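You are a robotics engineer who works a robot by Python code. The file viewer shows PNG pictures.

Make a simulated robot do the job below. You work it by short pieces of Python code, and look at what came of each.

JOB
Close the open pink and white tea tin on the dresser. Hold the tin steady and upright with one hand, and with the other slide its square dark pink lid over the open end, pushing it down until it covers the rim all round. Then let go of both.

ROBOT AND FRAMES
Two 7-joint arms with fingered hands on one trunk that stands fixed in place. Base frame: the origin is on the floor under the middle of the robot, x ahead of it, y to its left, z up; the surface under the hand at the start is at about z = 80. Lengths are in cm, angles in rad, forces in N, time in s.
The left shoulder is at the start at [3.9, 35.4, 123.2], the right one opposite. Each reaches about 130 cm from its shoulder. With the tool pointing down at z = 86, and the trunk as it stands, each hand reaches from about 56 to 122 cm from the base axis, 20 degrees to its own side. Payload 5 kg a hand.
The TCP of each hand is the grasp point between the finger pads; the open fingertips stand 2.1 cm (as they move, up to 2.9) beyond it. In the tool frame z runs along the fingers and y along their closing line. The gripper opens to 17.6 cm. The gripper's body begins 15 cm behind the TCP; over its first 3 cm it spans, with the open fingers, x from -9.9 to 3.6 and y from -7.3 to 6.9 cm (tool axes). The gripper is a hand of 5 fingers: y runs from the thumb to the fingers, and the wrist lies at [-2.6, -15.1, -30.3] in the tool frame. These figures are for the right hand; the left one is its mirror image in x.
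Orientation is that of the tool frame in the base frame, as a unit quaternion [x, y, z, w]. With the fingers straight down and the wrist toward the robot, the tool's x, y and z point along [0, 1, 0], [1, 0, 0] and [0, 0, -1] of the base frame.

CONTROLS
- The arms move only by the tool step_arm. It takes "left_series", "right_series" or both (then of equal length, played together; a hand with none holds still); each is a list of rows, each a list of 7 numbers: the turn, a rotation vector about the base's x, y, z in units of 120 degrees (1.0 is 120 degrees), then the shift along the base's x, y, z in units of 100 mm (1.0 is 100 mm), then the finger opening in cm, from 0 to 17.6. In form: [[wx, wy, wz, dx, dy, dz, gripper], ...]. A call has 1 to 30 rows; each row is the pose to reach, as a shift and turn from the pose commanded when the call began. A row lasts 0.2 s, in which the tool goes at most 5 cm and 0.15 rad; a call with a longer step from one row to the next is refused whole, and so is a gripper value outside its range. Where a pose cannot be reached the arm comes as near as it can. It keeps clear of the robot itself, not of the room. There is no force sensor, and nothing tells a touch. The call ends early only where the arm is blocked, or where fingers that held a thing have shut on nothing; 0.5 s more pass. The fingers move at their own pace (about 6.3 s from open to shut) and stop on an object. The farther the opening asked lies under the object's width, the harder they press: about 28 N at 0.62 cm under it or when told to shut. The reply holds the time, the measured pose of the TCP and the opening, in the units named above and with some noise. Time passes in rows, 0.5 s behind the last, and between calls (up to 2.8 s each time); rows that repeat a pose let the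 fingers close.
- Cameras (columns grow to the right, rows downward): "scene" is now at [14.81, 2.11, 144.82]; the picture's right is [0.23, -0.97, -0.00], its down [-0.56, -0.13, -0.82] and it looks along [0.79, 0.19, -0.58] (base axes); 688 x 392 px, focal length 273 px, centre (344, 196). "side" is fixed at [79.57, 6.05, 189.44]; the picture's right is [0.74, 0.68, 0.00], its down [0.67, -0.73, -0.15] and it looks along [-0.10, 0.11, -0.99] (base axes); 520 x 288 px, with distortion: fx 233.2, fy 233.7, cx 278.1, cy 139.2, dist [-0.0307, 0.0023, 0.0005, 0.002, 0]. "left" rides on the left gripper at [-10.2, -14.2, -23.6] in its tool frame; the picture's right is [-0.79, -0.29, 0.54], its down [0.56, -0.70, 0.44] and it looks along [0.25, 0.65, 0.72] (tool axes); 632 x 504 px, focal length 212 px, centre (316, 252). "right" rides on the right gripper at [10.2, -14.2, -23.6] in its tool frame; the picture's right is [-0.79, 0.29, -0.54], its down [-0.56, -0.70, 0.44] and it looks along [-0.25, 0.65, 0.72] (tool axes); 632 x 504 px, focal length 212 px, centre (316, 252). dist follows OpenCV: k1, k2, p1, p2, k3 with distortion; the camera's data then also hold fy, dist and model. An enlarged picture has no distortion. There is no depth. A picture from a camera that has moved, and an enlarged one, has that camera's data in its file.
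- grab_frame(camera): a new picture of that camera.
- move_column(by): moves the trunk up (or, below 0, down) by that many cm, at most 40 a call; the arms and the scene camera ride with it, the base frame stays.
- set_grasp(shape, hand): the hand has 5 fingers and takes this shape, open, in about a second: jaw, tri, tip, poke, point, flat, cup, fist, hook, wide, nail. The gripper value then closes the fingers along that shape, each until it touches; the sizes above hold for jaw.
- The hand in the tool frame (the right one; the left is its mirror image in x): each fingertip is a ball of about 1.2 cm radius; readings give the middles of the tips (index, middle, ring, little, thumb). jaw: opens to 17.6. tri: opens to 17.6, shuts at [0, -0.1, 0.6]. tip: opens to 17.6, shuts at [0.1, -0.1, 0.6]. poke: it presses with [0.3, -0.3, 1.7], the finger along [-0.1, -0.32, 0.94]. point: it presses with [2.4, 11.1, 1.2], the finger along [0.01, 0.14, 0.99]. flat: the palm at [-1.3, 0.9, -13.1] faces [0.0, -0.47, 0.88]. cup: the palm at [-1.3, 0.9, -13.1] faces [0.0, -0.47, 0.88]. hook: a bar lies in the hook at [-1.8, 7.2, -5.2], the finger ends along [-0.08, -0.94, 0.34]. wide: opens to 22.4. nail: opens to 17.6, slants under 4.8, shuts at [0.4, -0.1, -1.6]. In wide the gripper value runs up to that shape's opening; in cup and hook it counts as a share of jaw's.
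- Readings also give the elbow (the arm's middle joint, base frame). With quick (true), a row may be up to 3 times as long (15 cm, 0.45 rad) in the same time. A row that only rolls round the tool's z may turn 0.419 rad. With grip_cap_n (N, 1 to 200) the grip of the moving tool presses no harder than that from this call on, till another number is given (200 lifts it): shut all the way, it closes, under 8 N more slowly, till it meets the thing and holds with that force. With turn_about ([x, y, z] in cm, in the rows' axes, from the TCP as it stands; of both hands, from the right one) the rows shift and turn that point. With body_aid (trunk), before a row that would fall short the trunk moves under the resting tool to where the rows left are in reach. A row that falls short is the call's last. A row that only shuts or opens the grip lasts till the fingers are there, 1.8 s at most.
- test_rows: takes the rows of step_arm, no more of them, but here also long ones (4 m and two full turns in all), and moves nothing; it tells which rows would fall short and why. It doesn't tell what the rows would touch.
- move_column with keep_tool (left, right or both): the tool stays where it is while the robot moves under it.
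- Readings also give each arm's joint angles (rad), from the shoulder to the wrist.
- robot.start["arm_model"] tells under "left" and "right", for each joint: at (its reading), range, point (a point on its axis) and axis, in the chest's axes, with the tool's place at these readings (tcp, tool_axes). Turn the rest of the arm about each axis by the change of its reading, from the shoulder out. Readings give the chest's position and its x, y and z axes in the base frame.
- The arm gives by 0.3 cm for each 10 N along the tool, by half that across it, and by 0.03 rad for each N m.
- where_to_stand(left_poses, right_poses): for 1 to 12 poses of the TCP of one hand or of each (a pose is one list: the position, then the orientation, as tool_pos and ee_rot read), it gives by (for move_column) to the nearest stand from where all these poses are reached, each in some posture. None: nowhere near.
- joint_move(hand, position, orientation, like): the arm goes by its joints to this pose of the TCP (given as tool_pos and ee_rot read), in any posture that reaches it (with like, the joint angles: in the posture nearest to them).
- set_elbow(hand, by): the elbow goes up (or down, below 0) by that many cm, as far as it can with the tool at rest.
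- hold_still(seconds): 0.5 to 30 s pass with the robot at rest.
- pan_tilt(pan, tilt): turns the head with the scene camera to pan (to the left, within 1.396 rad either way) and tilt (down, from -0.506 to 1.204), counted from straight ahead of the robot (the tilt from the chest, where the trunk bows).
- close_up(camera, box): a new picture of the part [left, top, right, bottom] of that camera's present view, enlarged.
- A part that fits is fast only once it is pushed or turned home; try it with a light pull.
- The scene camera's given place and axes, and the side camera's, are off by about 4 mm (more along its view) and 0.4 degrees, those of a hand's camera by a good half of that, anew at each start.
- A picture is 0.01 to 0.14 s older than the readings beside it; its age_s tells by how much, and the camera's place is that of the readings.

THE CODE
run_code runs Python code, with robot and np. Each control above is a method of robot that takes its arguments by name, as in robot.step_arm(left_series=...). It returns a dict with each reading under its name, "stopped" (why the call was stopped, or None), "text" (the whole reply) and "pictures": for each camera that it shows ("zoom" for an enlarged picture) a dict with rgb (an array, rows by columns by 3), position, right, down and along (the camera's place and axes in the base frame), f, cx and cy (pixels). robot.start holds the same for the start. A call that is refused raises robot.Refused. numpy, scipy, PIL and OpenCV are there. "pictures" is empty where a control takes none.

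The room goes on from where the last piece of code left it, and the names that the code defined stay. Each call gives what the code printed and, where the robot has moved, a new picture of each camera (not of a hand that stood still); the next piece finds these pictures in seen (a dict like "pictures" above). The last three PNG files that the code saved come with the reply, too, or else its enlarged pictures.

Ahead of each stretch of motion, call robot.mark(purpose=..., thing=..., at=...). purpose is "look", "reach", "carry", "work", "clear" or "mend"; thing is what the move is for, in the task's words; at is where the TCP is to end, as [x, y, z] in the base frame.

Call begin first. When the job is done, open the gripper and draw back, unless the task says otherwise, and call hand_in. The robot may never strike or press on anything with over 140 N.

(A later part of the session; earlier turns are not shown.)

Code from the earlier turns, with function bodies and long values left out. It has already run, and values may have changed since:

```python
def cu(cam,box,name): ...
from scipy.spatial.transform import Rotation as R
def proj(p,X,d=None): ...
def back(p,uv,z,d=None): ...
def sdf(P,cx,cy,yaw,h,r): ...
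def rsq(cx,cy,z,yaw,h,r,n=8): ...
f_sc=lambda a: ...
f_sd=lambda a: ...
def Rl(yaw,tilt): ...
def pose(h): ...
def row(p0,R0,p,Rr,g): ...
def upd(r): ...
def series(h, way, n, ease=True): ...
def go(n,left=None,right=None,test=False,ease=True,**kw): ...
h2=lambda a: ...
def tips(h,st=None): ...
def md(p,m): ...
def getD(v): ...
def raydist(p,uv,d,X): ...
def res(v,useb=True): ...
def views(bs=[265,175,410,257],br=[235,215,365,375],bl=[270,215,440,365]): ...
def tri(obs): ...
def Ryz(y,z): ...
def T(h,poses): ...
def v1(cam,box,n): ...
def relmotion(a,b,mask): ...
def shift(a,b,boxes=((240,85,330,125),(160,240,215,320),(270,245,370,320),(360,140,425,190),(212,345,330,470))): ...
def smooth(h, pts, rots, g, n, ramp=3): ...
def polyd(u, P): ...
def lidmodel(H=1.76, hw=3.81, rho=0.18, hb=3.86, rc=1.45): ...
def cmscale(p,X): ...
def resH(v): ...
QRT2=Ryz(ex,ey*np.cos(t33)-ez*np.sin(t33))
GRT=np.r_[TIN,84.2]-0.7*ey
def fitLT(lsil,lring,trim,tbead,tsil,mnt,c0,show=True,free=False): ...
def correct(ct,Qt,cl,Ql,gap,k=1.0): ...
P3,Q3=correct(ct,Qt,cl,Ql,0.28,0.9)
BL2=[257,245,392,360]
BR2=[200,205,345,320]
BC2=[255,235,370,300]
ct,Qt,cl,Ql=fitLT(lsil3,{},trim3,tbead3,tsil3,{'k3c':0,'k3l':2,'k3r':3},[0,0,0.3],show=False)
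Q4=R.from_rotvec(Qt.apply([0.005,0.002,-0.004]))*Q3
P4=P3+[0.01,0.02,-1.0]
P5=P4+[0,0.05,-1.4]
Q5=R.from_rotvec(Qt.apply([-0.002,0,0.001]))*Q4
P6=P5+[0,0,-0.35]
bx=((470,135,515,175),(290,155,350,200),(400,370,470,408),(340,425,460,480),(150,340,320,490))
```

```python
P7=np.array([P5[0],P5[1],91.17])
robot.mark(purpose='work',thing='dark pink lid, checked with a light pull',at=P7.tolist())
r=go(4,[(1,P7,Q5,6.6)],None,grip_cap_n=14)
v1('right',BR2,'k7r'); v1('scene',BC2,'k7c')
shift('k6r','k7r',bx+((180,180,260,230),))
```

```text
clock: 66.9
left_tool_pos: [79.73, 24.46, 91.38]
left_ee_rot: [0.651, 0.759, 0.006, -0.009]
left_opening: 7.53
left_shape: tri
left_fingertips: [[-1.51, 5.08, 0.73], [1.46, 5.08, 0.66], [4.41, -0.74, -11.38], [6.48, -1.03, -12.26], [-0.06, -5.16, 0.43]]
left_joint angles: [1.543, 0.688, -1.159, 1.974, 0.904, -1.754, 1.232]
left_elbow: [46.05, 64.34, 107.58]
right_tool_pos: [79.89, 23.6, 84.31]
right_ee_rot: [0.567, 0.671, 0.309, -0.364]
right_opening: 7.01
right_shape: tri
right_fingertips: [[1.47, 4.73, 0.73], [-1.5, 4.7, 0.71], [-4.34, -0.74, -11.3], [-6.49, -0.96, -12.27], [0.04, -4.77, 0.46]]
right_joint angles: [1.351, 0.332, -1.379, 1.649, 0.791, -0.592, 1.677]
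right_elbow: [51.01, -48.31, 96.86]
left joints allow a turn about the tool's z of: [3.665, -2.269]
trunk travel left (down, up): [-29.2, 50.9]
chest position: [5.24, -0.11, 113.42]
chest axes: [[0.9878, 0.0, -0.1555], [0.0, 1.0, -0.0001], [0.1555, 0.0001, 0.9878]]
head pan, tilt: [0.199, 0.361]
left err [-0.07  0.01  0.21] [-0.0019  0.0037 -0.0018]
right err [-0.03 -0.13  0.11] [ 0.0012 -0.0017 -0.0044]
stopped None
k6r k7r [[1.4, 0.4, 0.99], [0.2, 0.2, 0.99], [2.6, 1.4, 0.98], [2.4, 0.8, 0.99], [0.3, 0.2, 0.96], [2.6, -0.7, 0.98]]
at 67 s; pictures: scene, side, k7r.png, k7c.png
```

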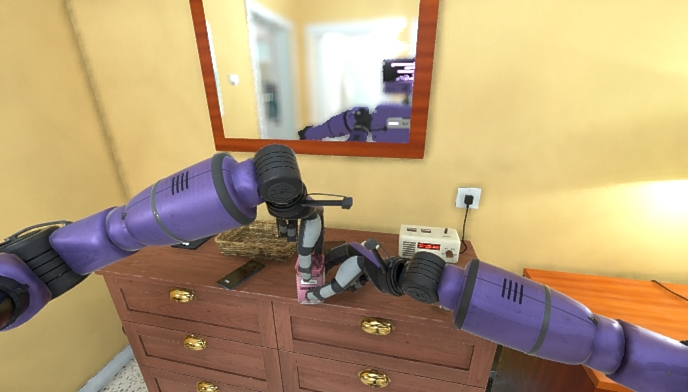

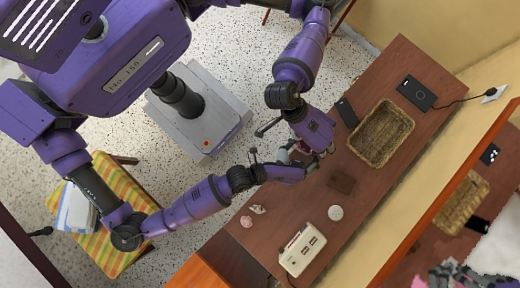

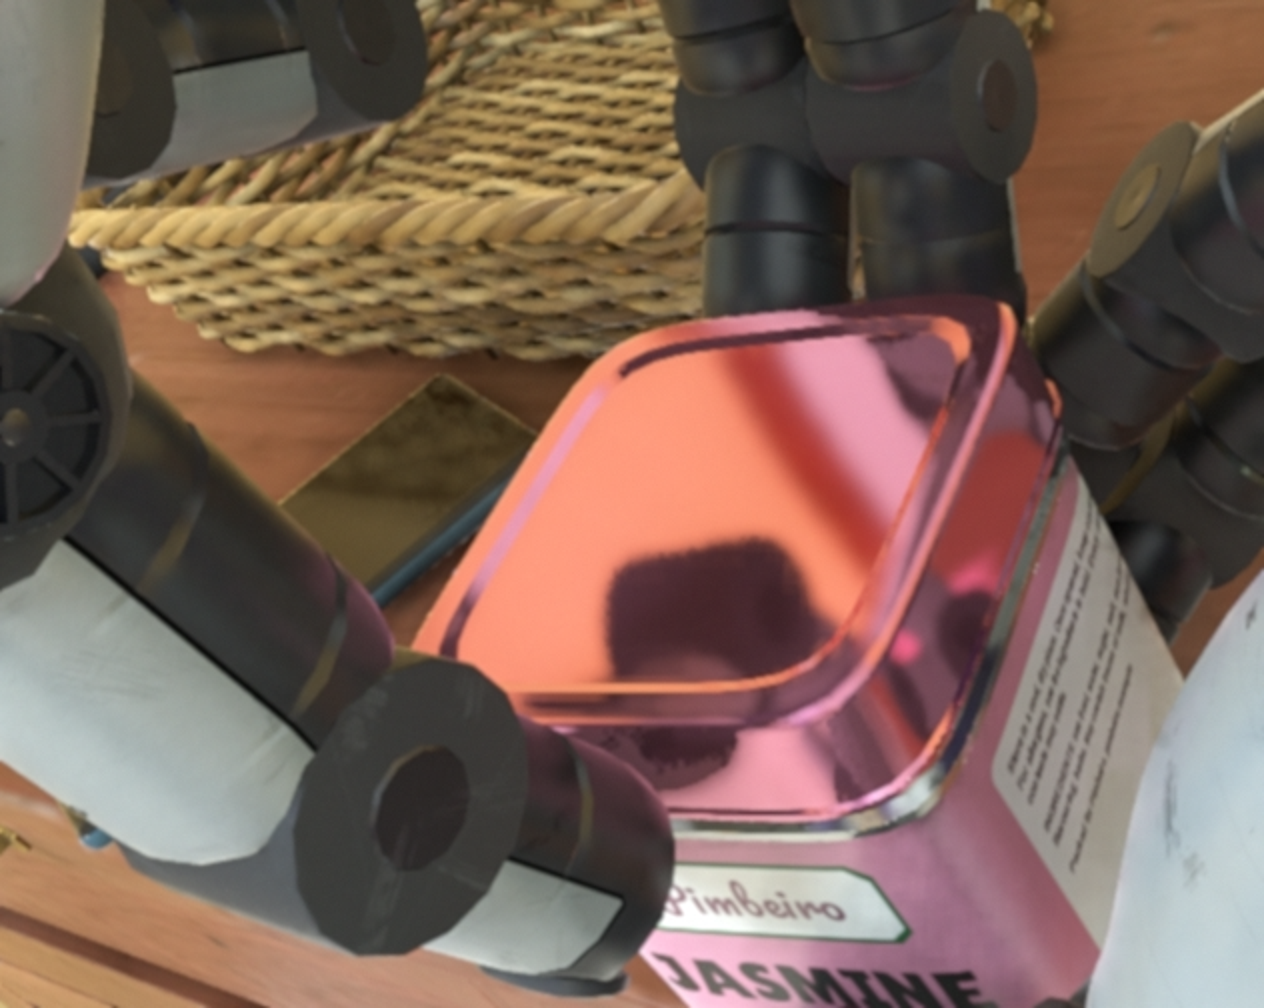

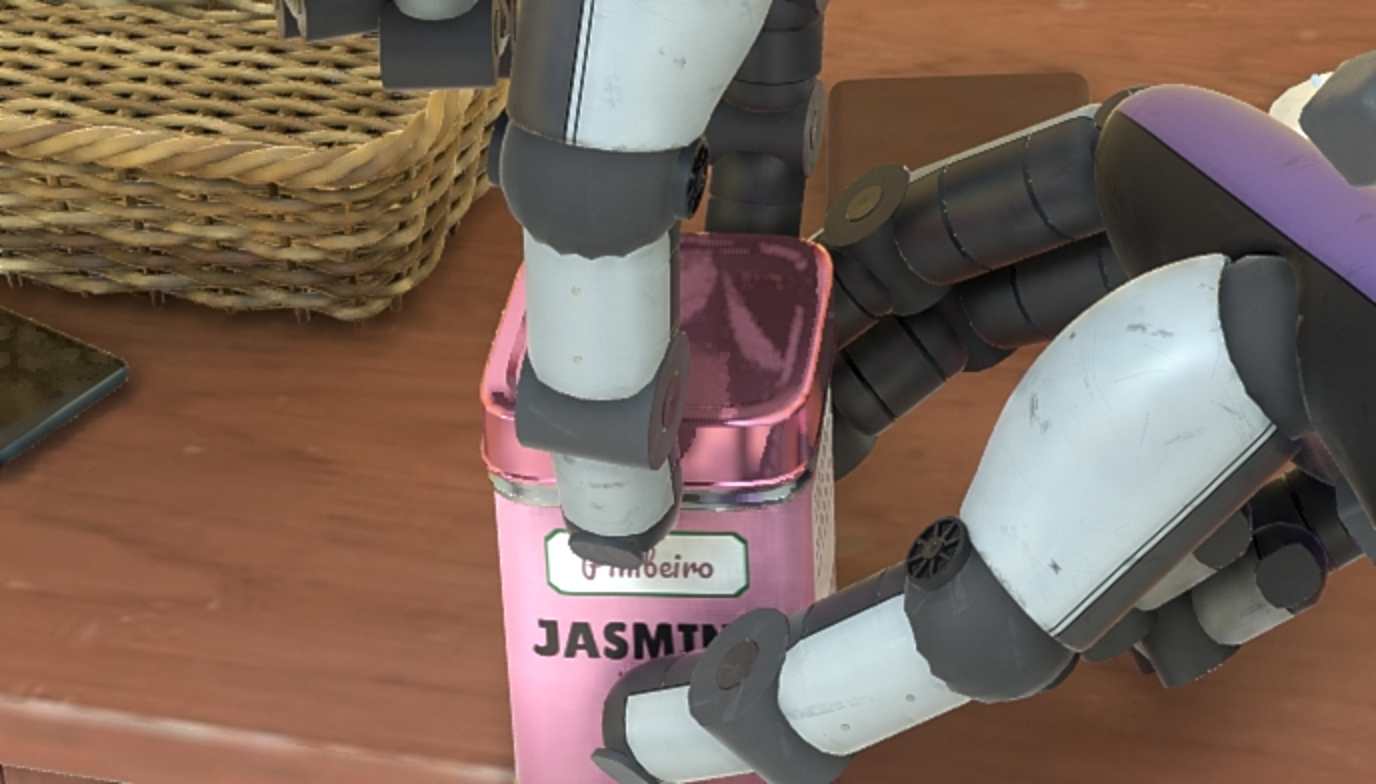

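```python
r=go(2,[(1,P7+[0,0,0.22],Q5,6.6)],None,ease=False)
v1('right',BR2,'k8r'); v1('scene',BC2,'k8c')
shift('k6r','k8r',bx+((180,180,260,230),))
```

```text
clock: 68.1
left_tool_pos: [79.66, 24.51, 91.42]
left_ee_rot: [0.651, 0.759, 0.005, -0.01]
left_opening: 7.53
left_shape: tri
left_fingertips: [[-1.51, 5.08, 0.73], [1.46, 5.08, 0.66], [4.41, -0.74, -11.38], [6.48, -1.03, -12.26], [-0.07, -5.22, 0.47]]
left_joint angles: [1.545, 0.686, -1.157, 1.972, 0.906, -1.754, 1.229]
left_elbow: [45.9, 64.72, 107.67]
right_tool_pos: [79.89, 23.61, 84.4]
right_ee_rot: [0.565, 0.673, 0.309, -0.365]
right_opening: 6.9
right_shape: tri
right_fingertips: [[1.47, 4.73, 0.73], [-1.5, 4.7, 0.71], [-4.34, -0.74, -11.3], [-6.49, -0.96, -12.27], [0.06, -4.85, 0.42]]
right_joint angles: [1.353, 0.333, -1.382, 1.648, 0.798, -0.586, 1.67]
right_elbow: [51.1, -48.51, 96.82]
left joints allow a turn about the tool's z of: [3.665, -2.269]
trunk travel left (down, up): [-29.2, 50.9]
chest position: [5.24, -0.11, 113.42]
chest axes: [[0.9878, 0.0, -0.1555], [0.0, 1.0, -0.0001], [0.1555, 0.0001, 0.9878]]
head pan, tilt: [0.199, 0.361]
left err [-0.14  0.06  0.03] [-0.0021  0.0065 -0.0018]
right err [-0.03 -0.12  0.2 ] [ 0.0025 -0.0031  0.0012]
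stopped None
k6r k8r [[0.6, 0.4, 0.99], [-0.4, -0.7, 0.98], [-1.3, 0.6, 0.98], [-2.2, -0.2, 0.99], [-4.8, -2.3, 0.95], [3.9, -1.7, 0.89]]
at 68 s; pictures: scene, side, k8r.png, k8c.png
```

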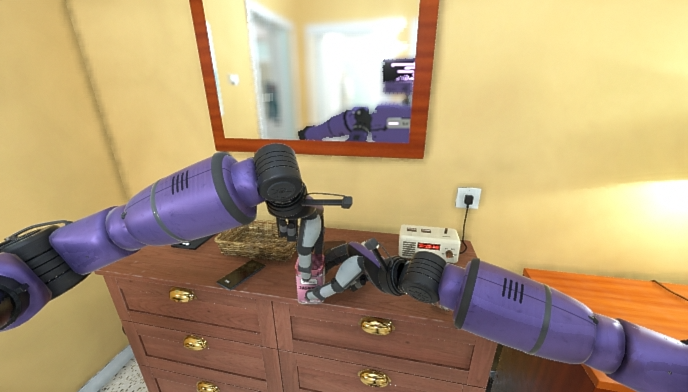

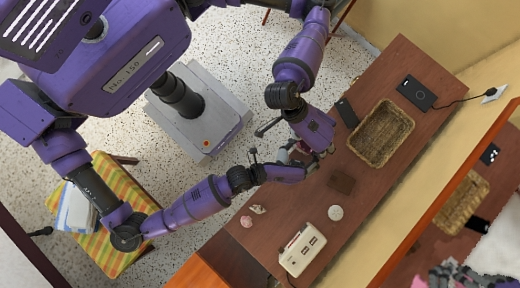

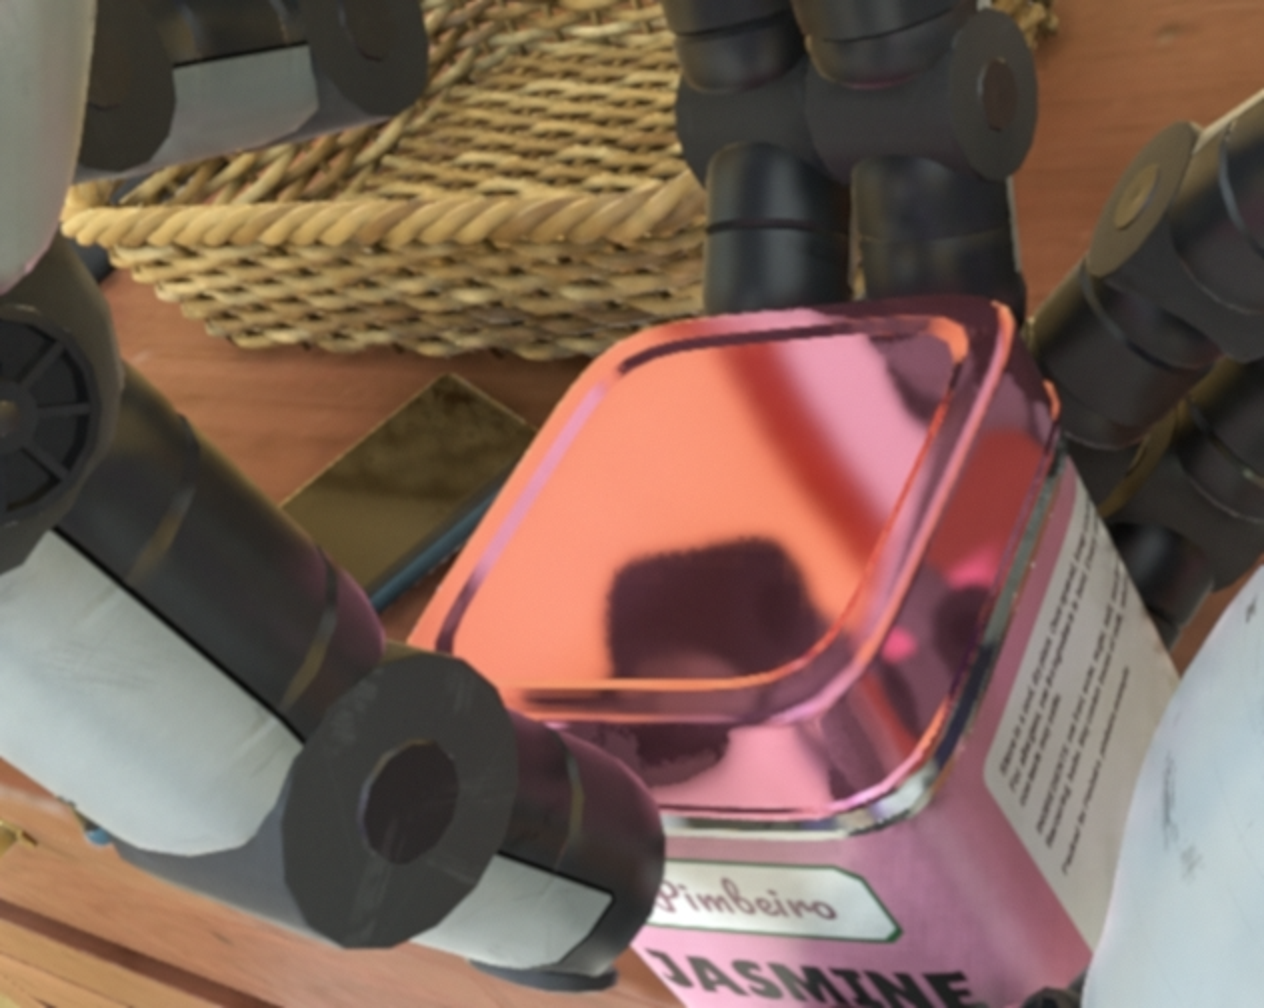

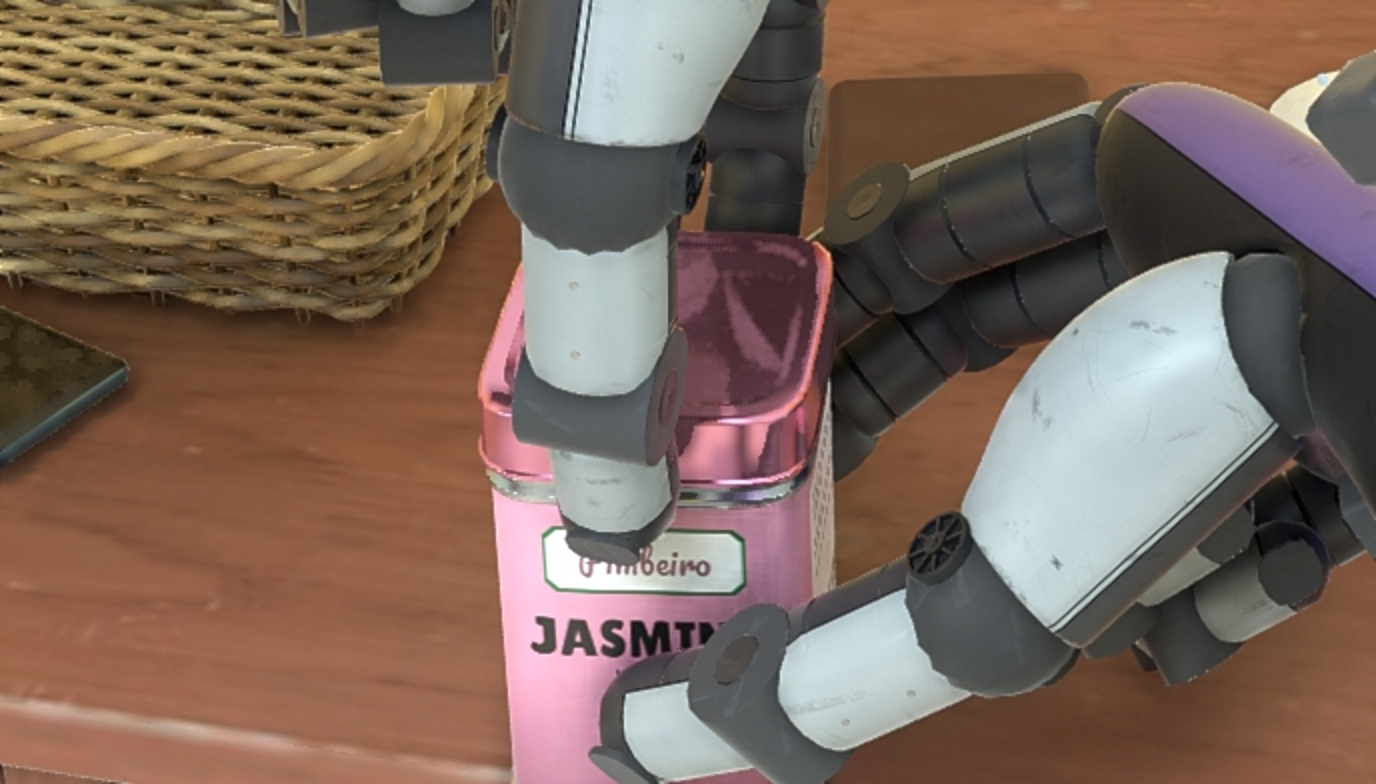

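```python
P8=np.array([P5[0],P5[1],90.95]); EL=np.array([77.,33,106]); ER=GRT-QRT2.apply([0,0,15])+[0,0,2]
robot.mark(purpose='clear',thing='closed tea tin',at=EL.tolist())
WL=[(2/26,P8,Q5,6.6),(8/26,P8,Q5,10.2),(12/26,P8+[0,0,5],Q5,11.5),(21/26,EL,Q5,12),(1,EL,Q5,12)]
WR=[(10/26,GRT,QRT2,6.6),(16/26,GRT,QRT2,10.2),(21/26,GRT-QRT2.apply([0,0,7]),QRT2,12),(1,ER,QRT2,12)]
if 'every row is in reach' in go(26,WL,WR,test=True,ease=False): r=go(26,WL,WR,ease=False)
v1('scene',[253,245,368,310],'e_c'); v1('right',[190,255,320,360],'e_r'); v1('side',[265,120,352,168],'e_s')
```

```text
every row is in reach
left fingertips at the last pose, as now bent (base frame): [[82.2, 32.4, 105.4], [81.7, 35.3, 105.5], [75.5, 37.0, 117.6], [75.0, 39.0, 118.6], [71.8, 32.2, 105.6]]
right fingertips at the last pose, as now bent (base frame): [[86.4, 13.5, 95.4], [86.7, 11.9, 92.9], [83.2, -0.6, 97.0], [83.5, -2.5, 95.7], [77.2, 11.0, 94.3]]
clock: 74.7
left_tool_pos: [76.99, 33.07, 106.29]
left_ee_rot: [0.649, 0.761, 0.007, -0.011]
left_opening: 11.95
left_shape: tri
left_fingertips: [[-1.56, 7.15, 0.65], [1.46, 7.24, 0.66], [4.38, -1.21, -9.72], [6.38, -1.51, -10.73], [0.0, -7.32, 0.5]]
left_joint angles: [1.73, 0.808, -1.058, 1.962, 1.124, -1.845, 1.107]
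left_elbow: [42.42, 69.43, 115.77]
right_tool_pos: [82.0, 11.31, 94.55]
right_ee_rot: [0.567, 0.671, 0.308, -0.366]
right_opening: 11.89
right_shape: tri
right_fingertips: [[1.56, 7.19, 0.69], [-1.56, 7.2, 0.74], [-4.43, -1.24, -9.59], [-6.27, -1.4, -10.86], [-0.05, -7.38, 0.53]]
right_joint angles: [1.522, 0.557, -1.389, 1.759, 1.127, -0.574, 1.517]
right_elbow: [49.17, -58.63, 105.36]
left joints allow a turn about the tool's z of: [2.967, -2.269]
right joints allow a turn about the tool's z of: [2.618, -0.349]
trunk travel left (down, up): [-29.2, 50.9]
chest position: [5.25, -0.11, 113.4]
chest axes: [[0.9878, 0.0, -0.1556], [0.0, 1.0, -0.0001], [0.1556, 0.0001, 0.9878]]
head pan, tilt: [0.199, 0.361]
left err [-0.01  0.07  0.29] [0.0022 0.0054 0.0038]
right err [-0.06 -0.02  0.18] [ 0.0021  0.0021 -0.0025]
stopped None
at 75 s; pictures: scene, right, left, side, e_c.png, e_r.png, e_s.png
```

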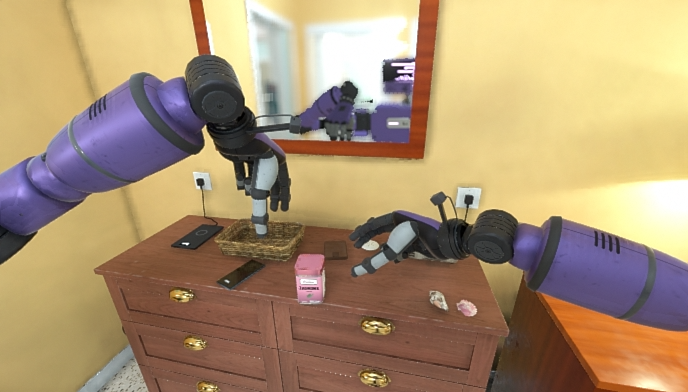

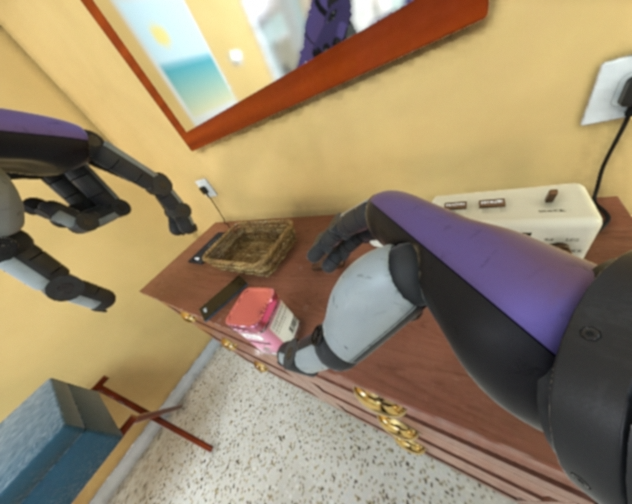

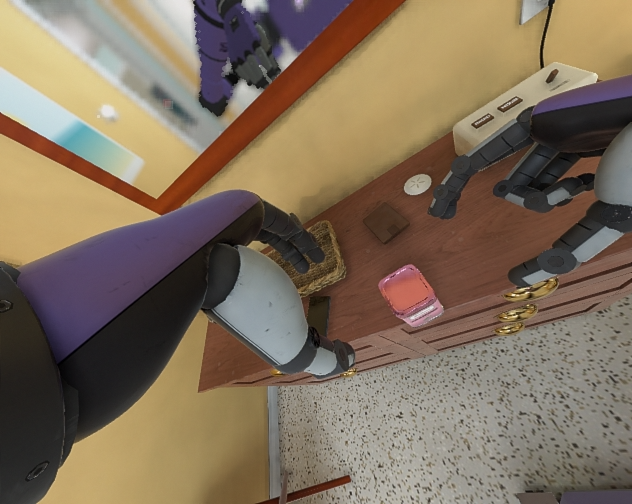

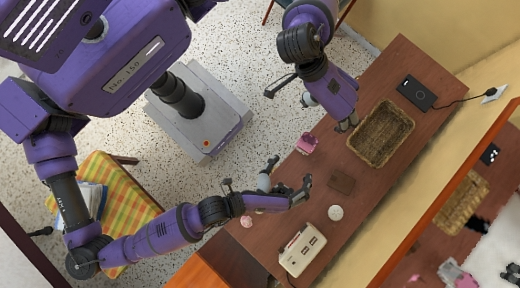

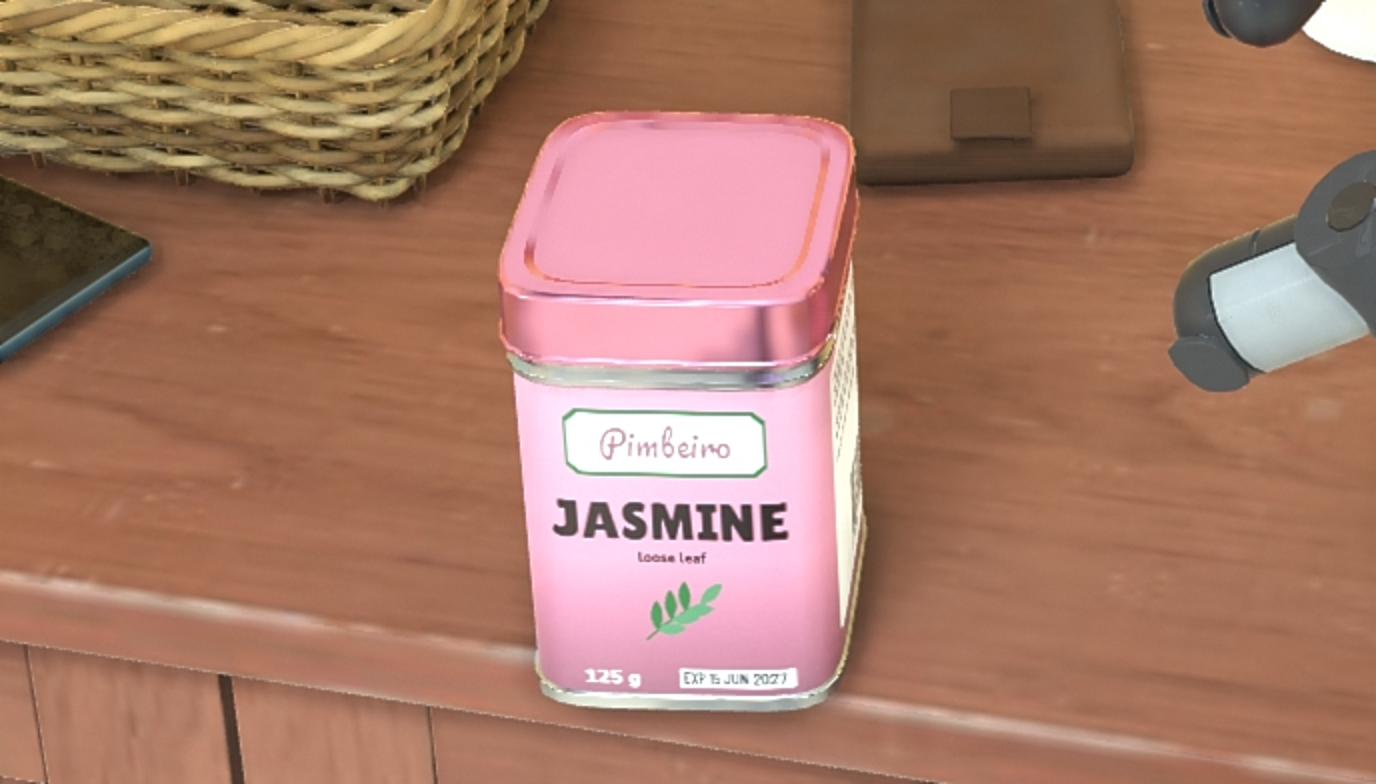

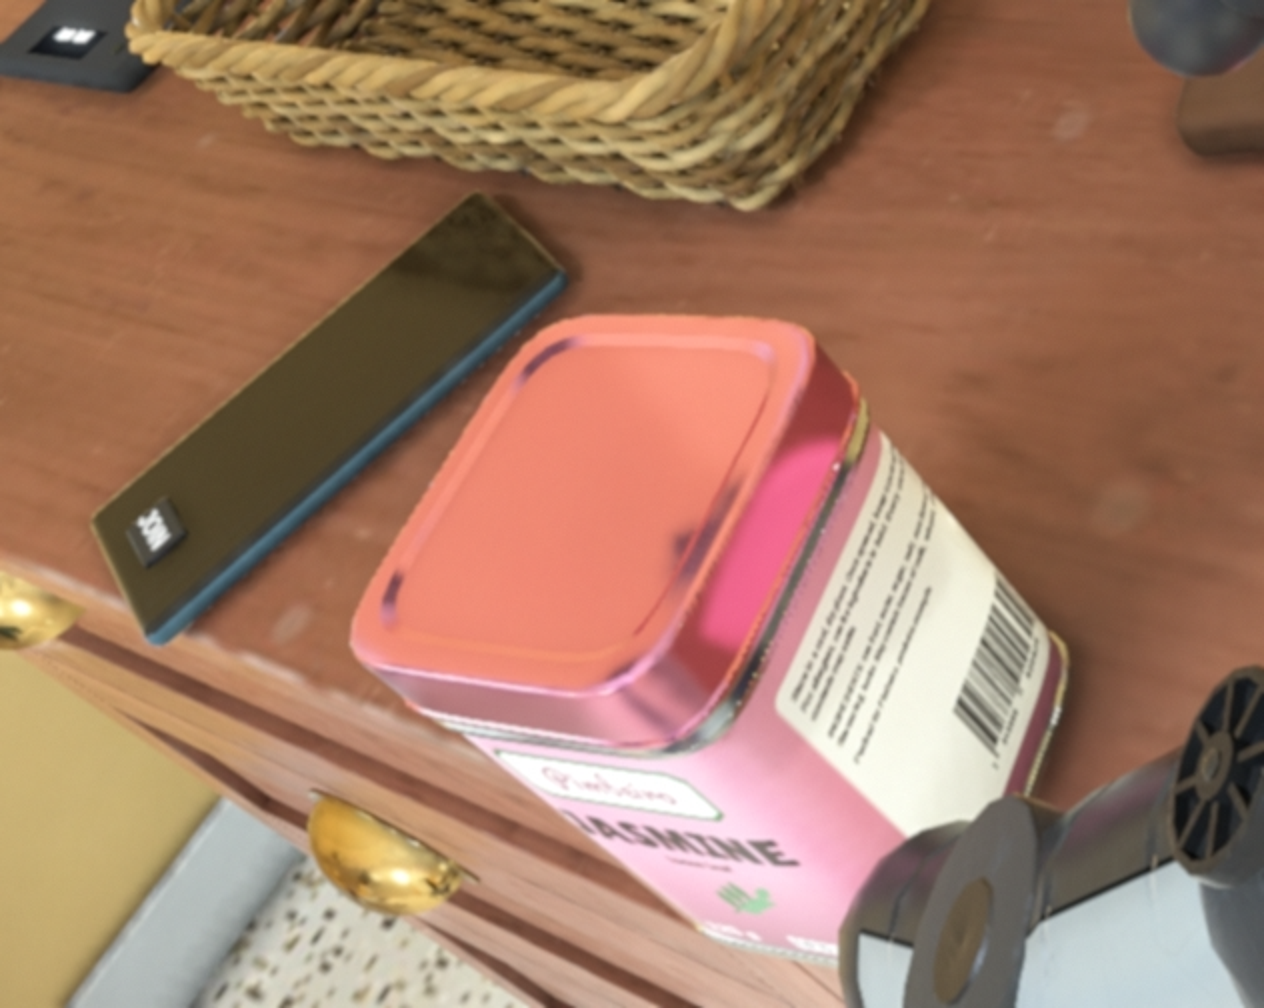

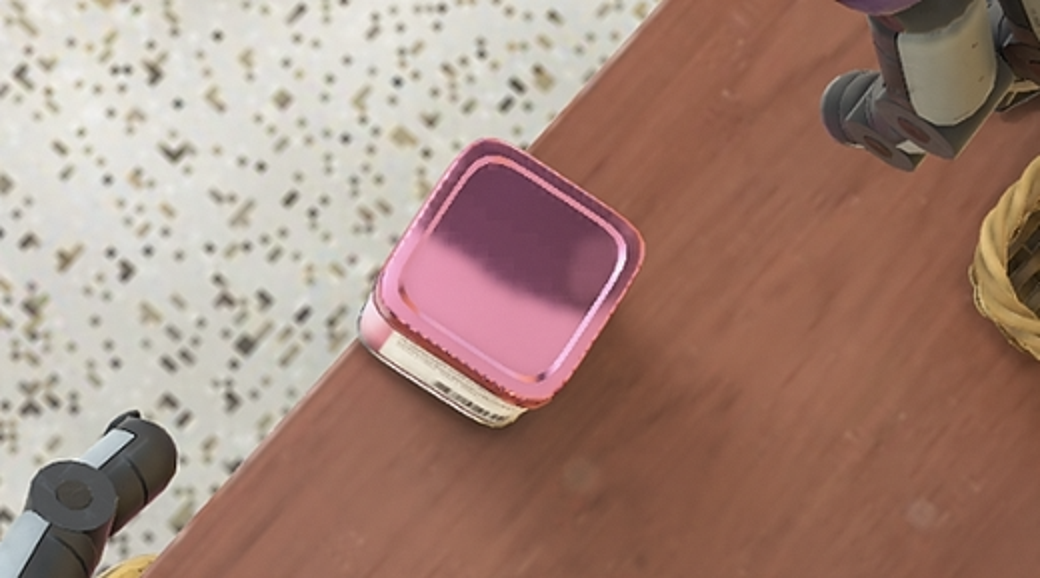

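Request:
hand_in()

```text
Handed in.
```

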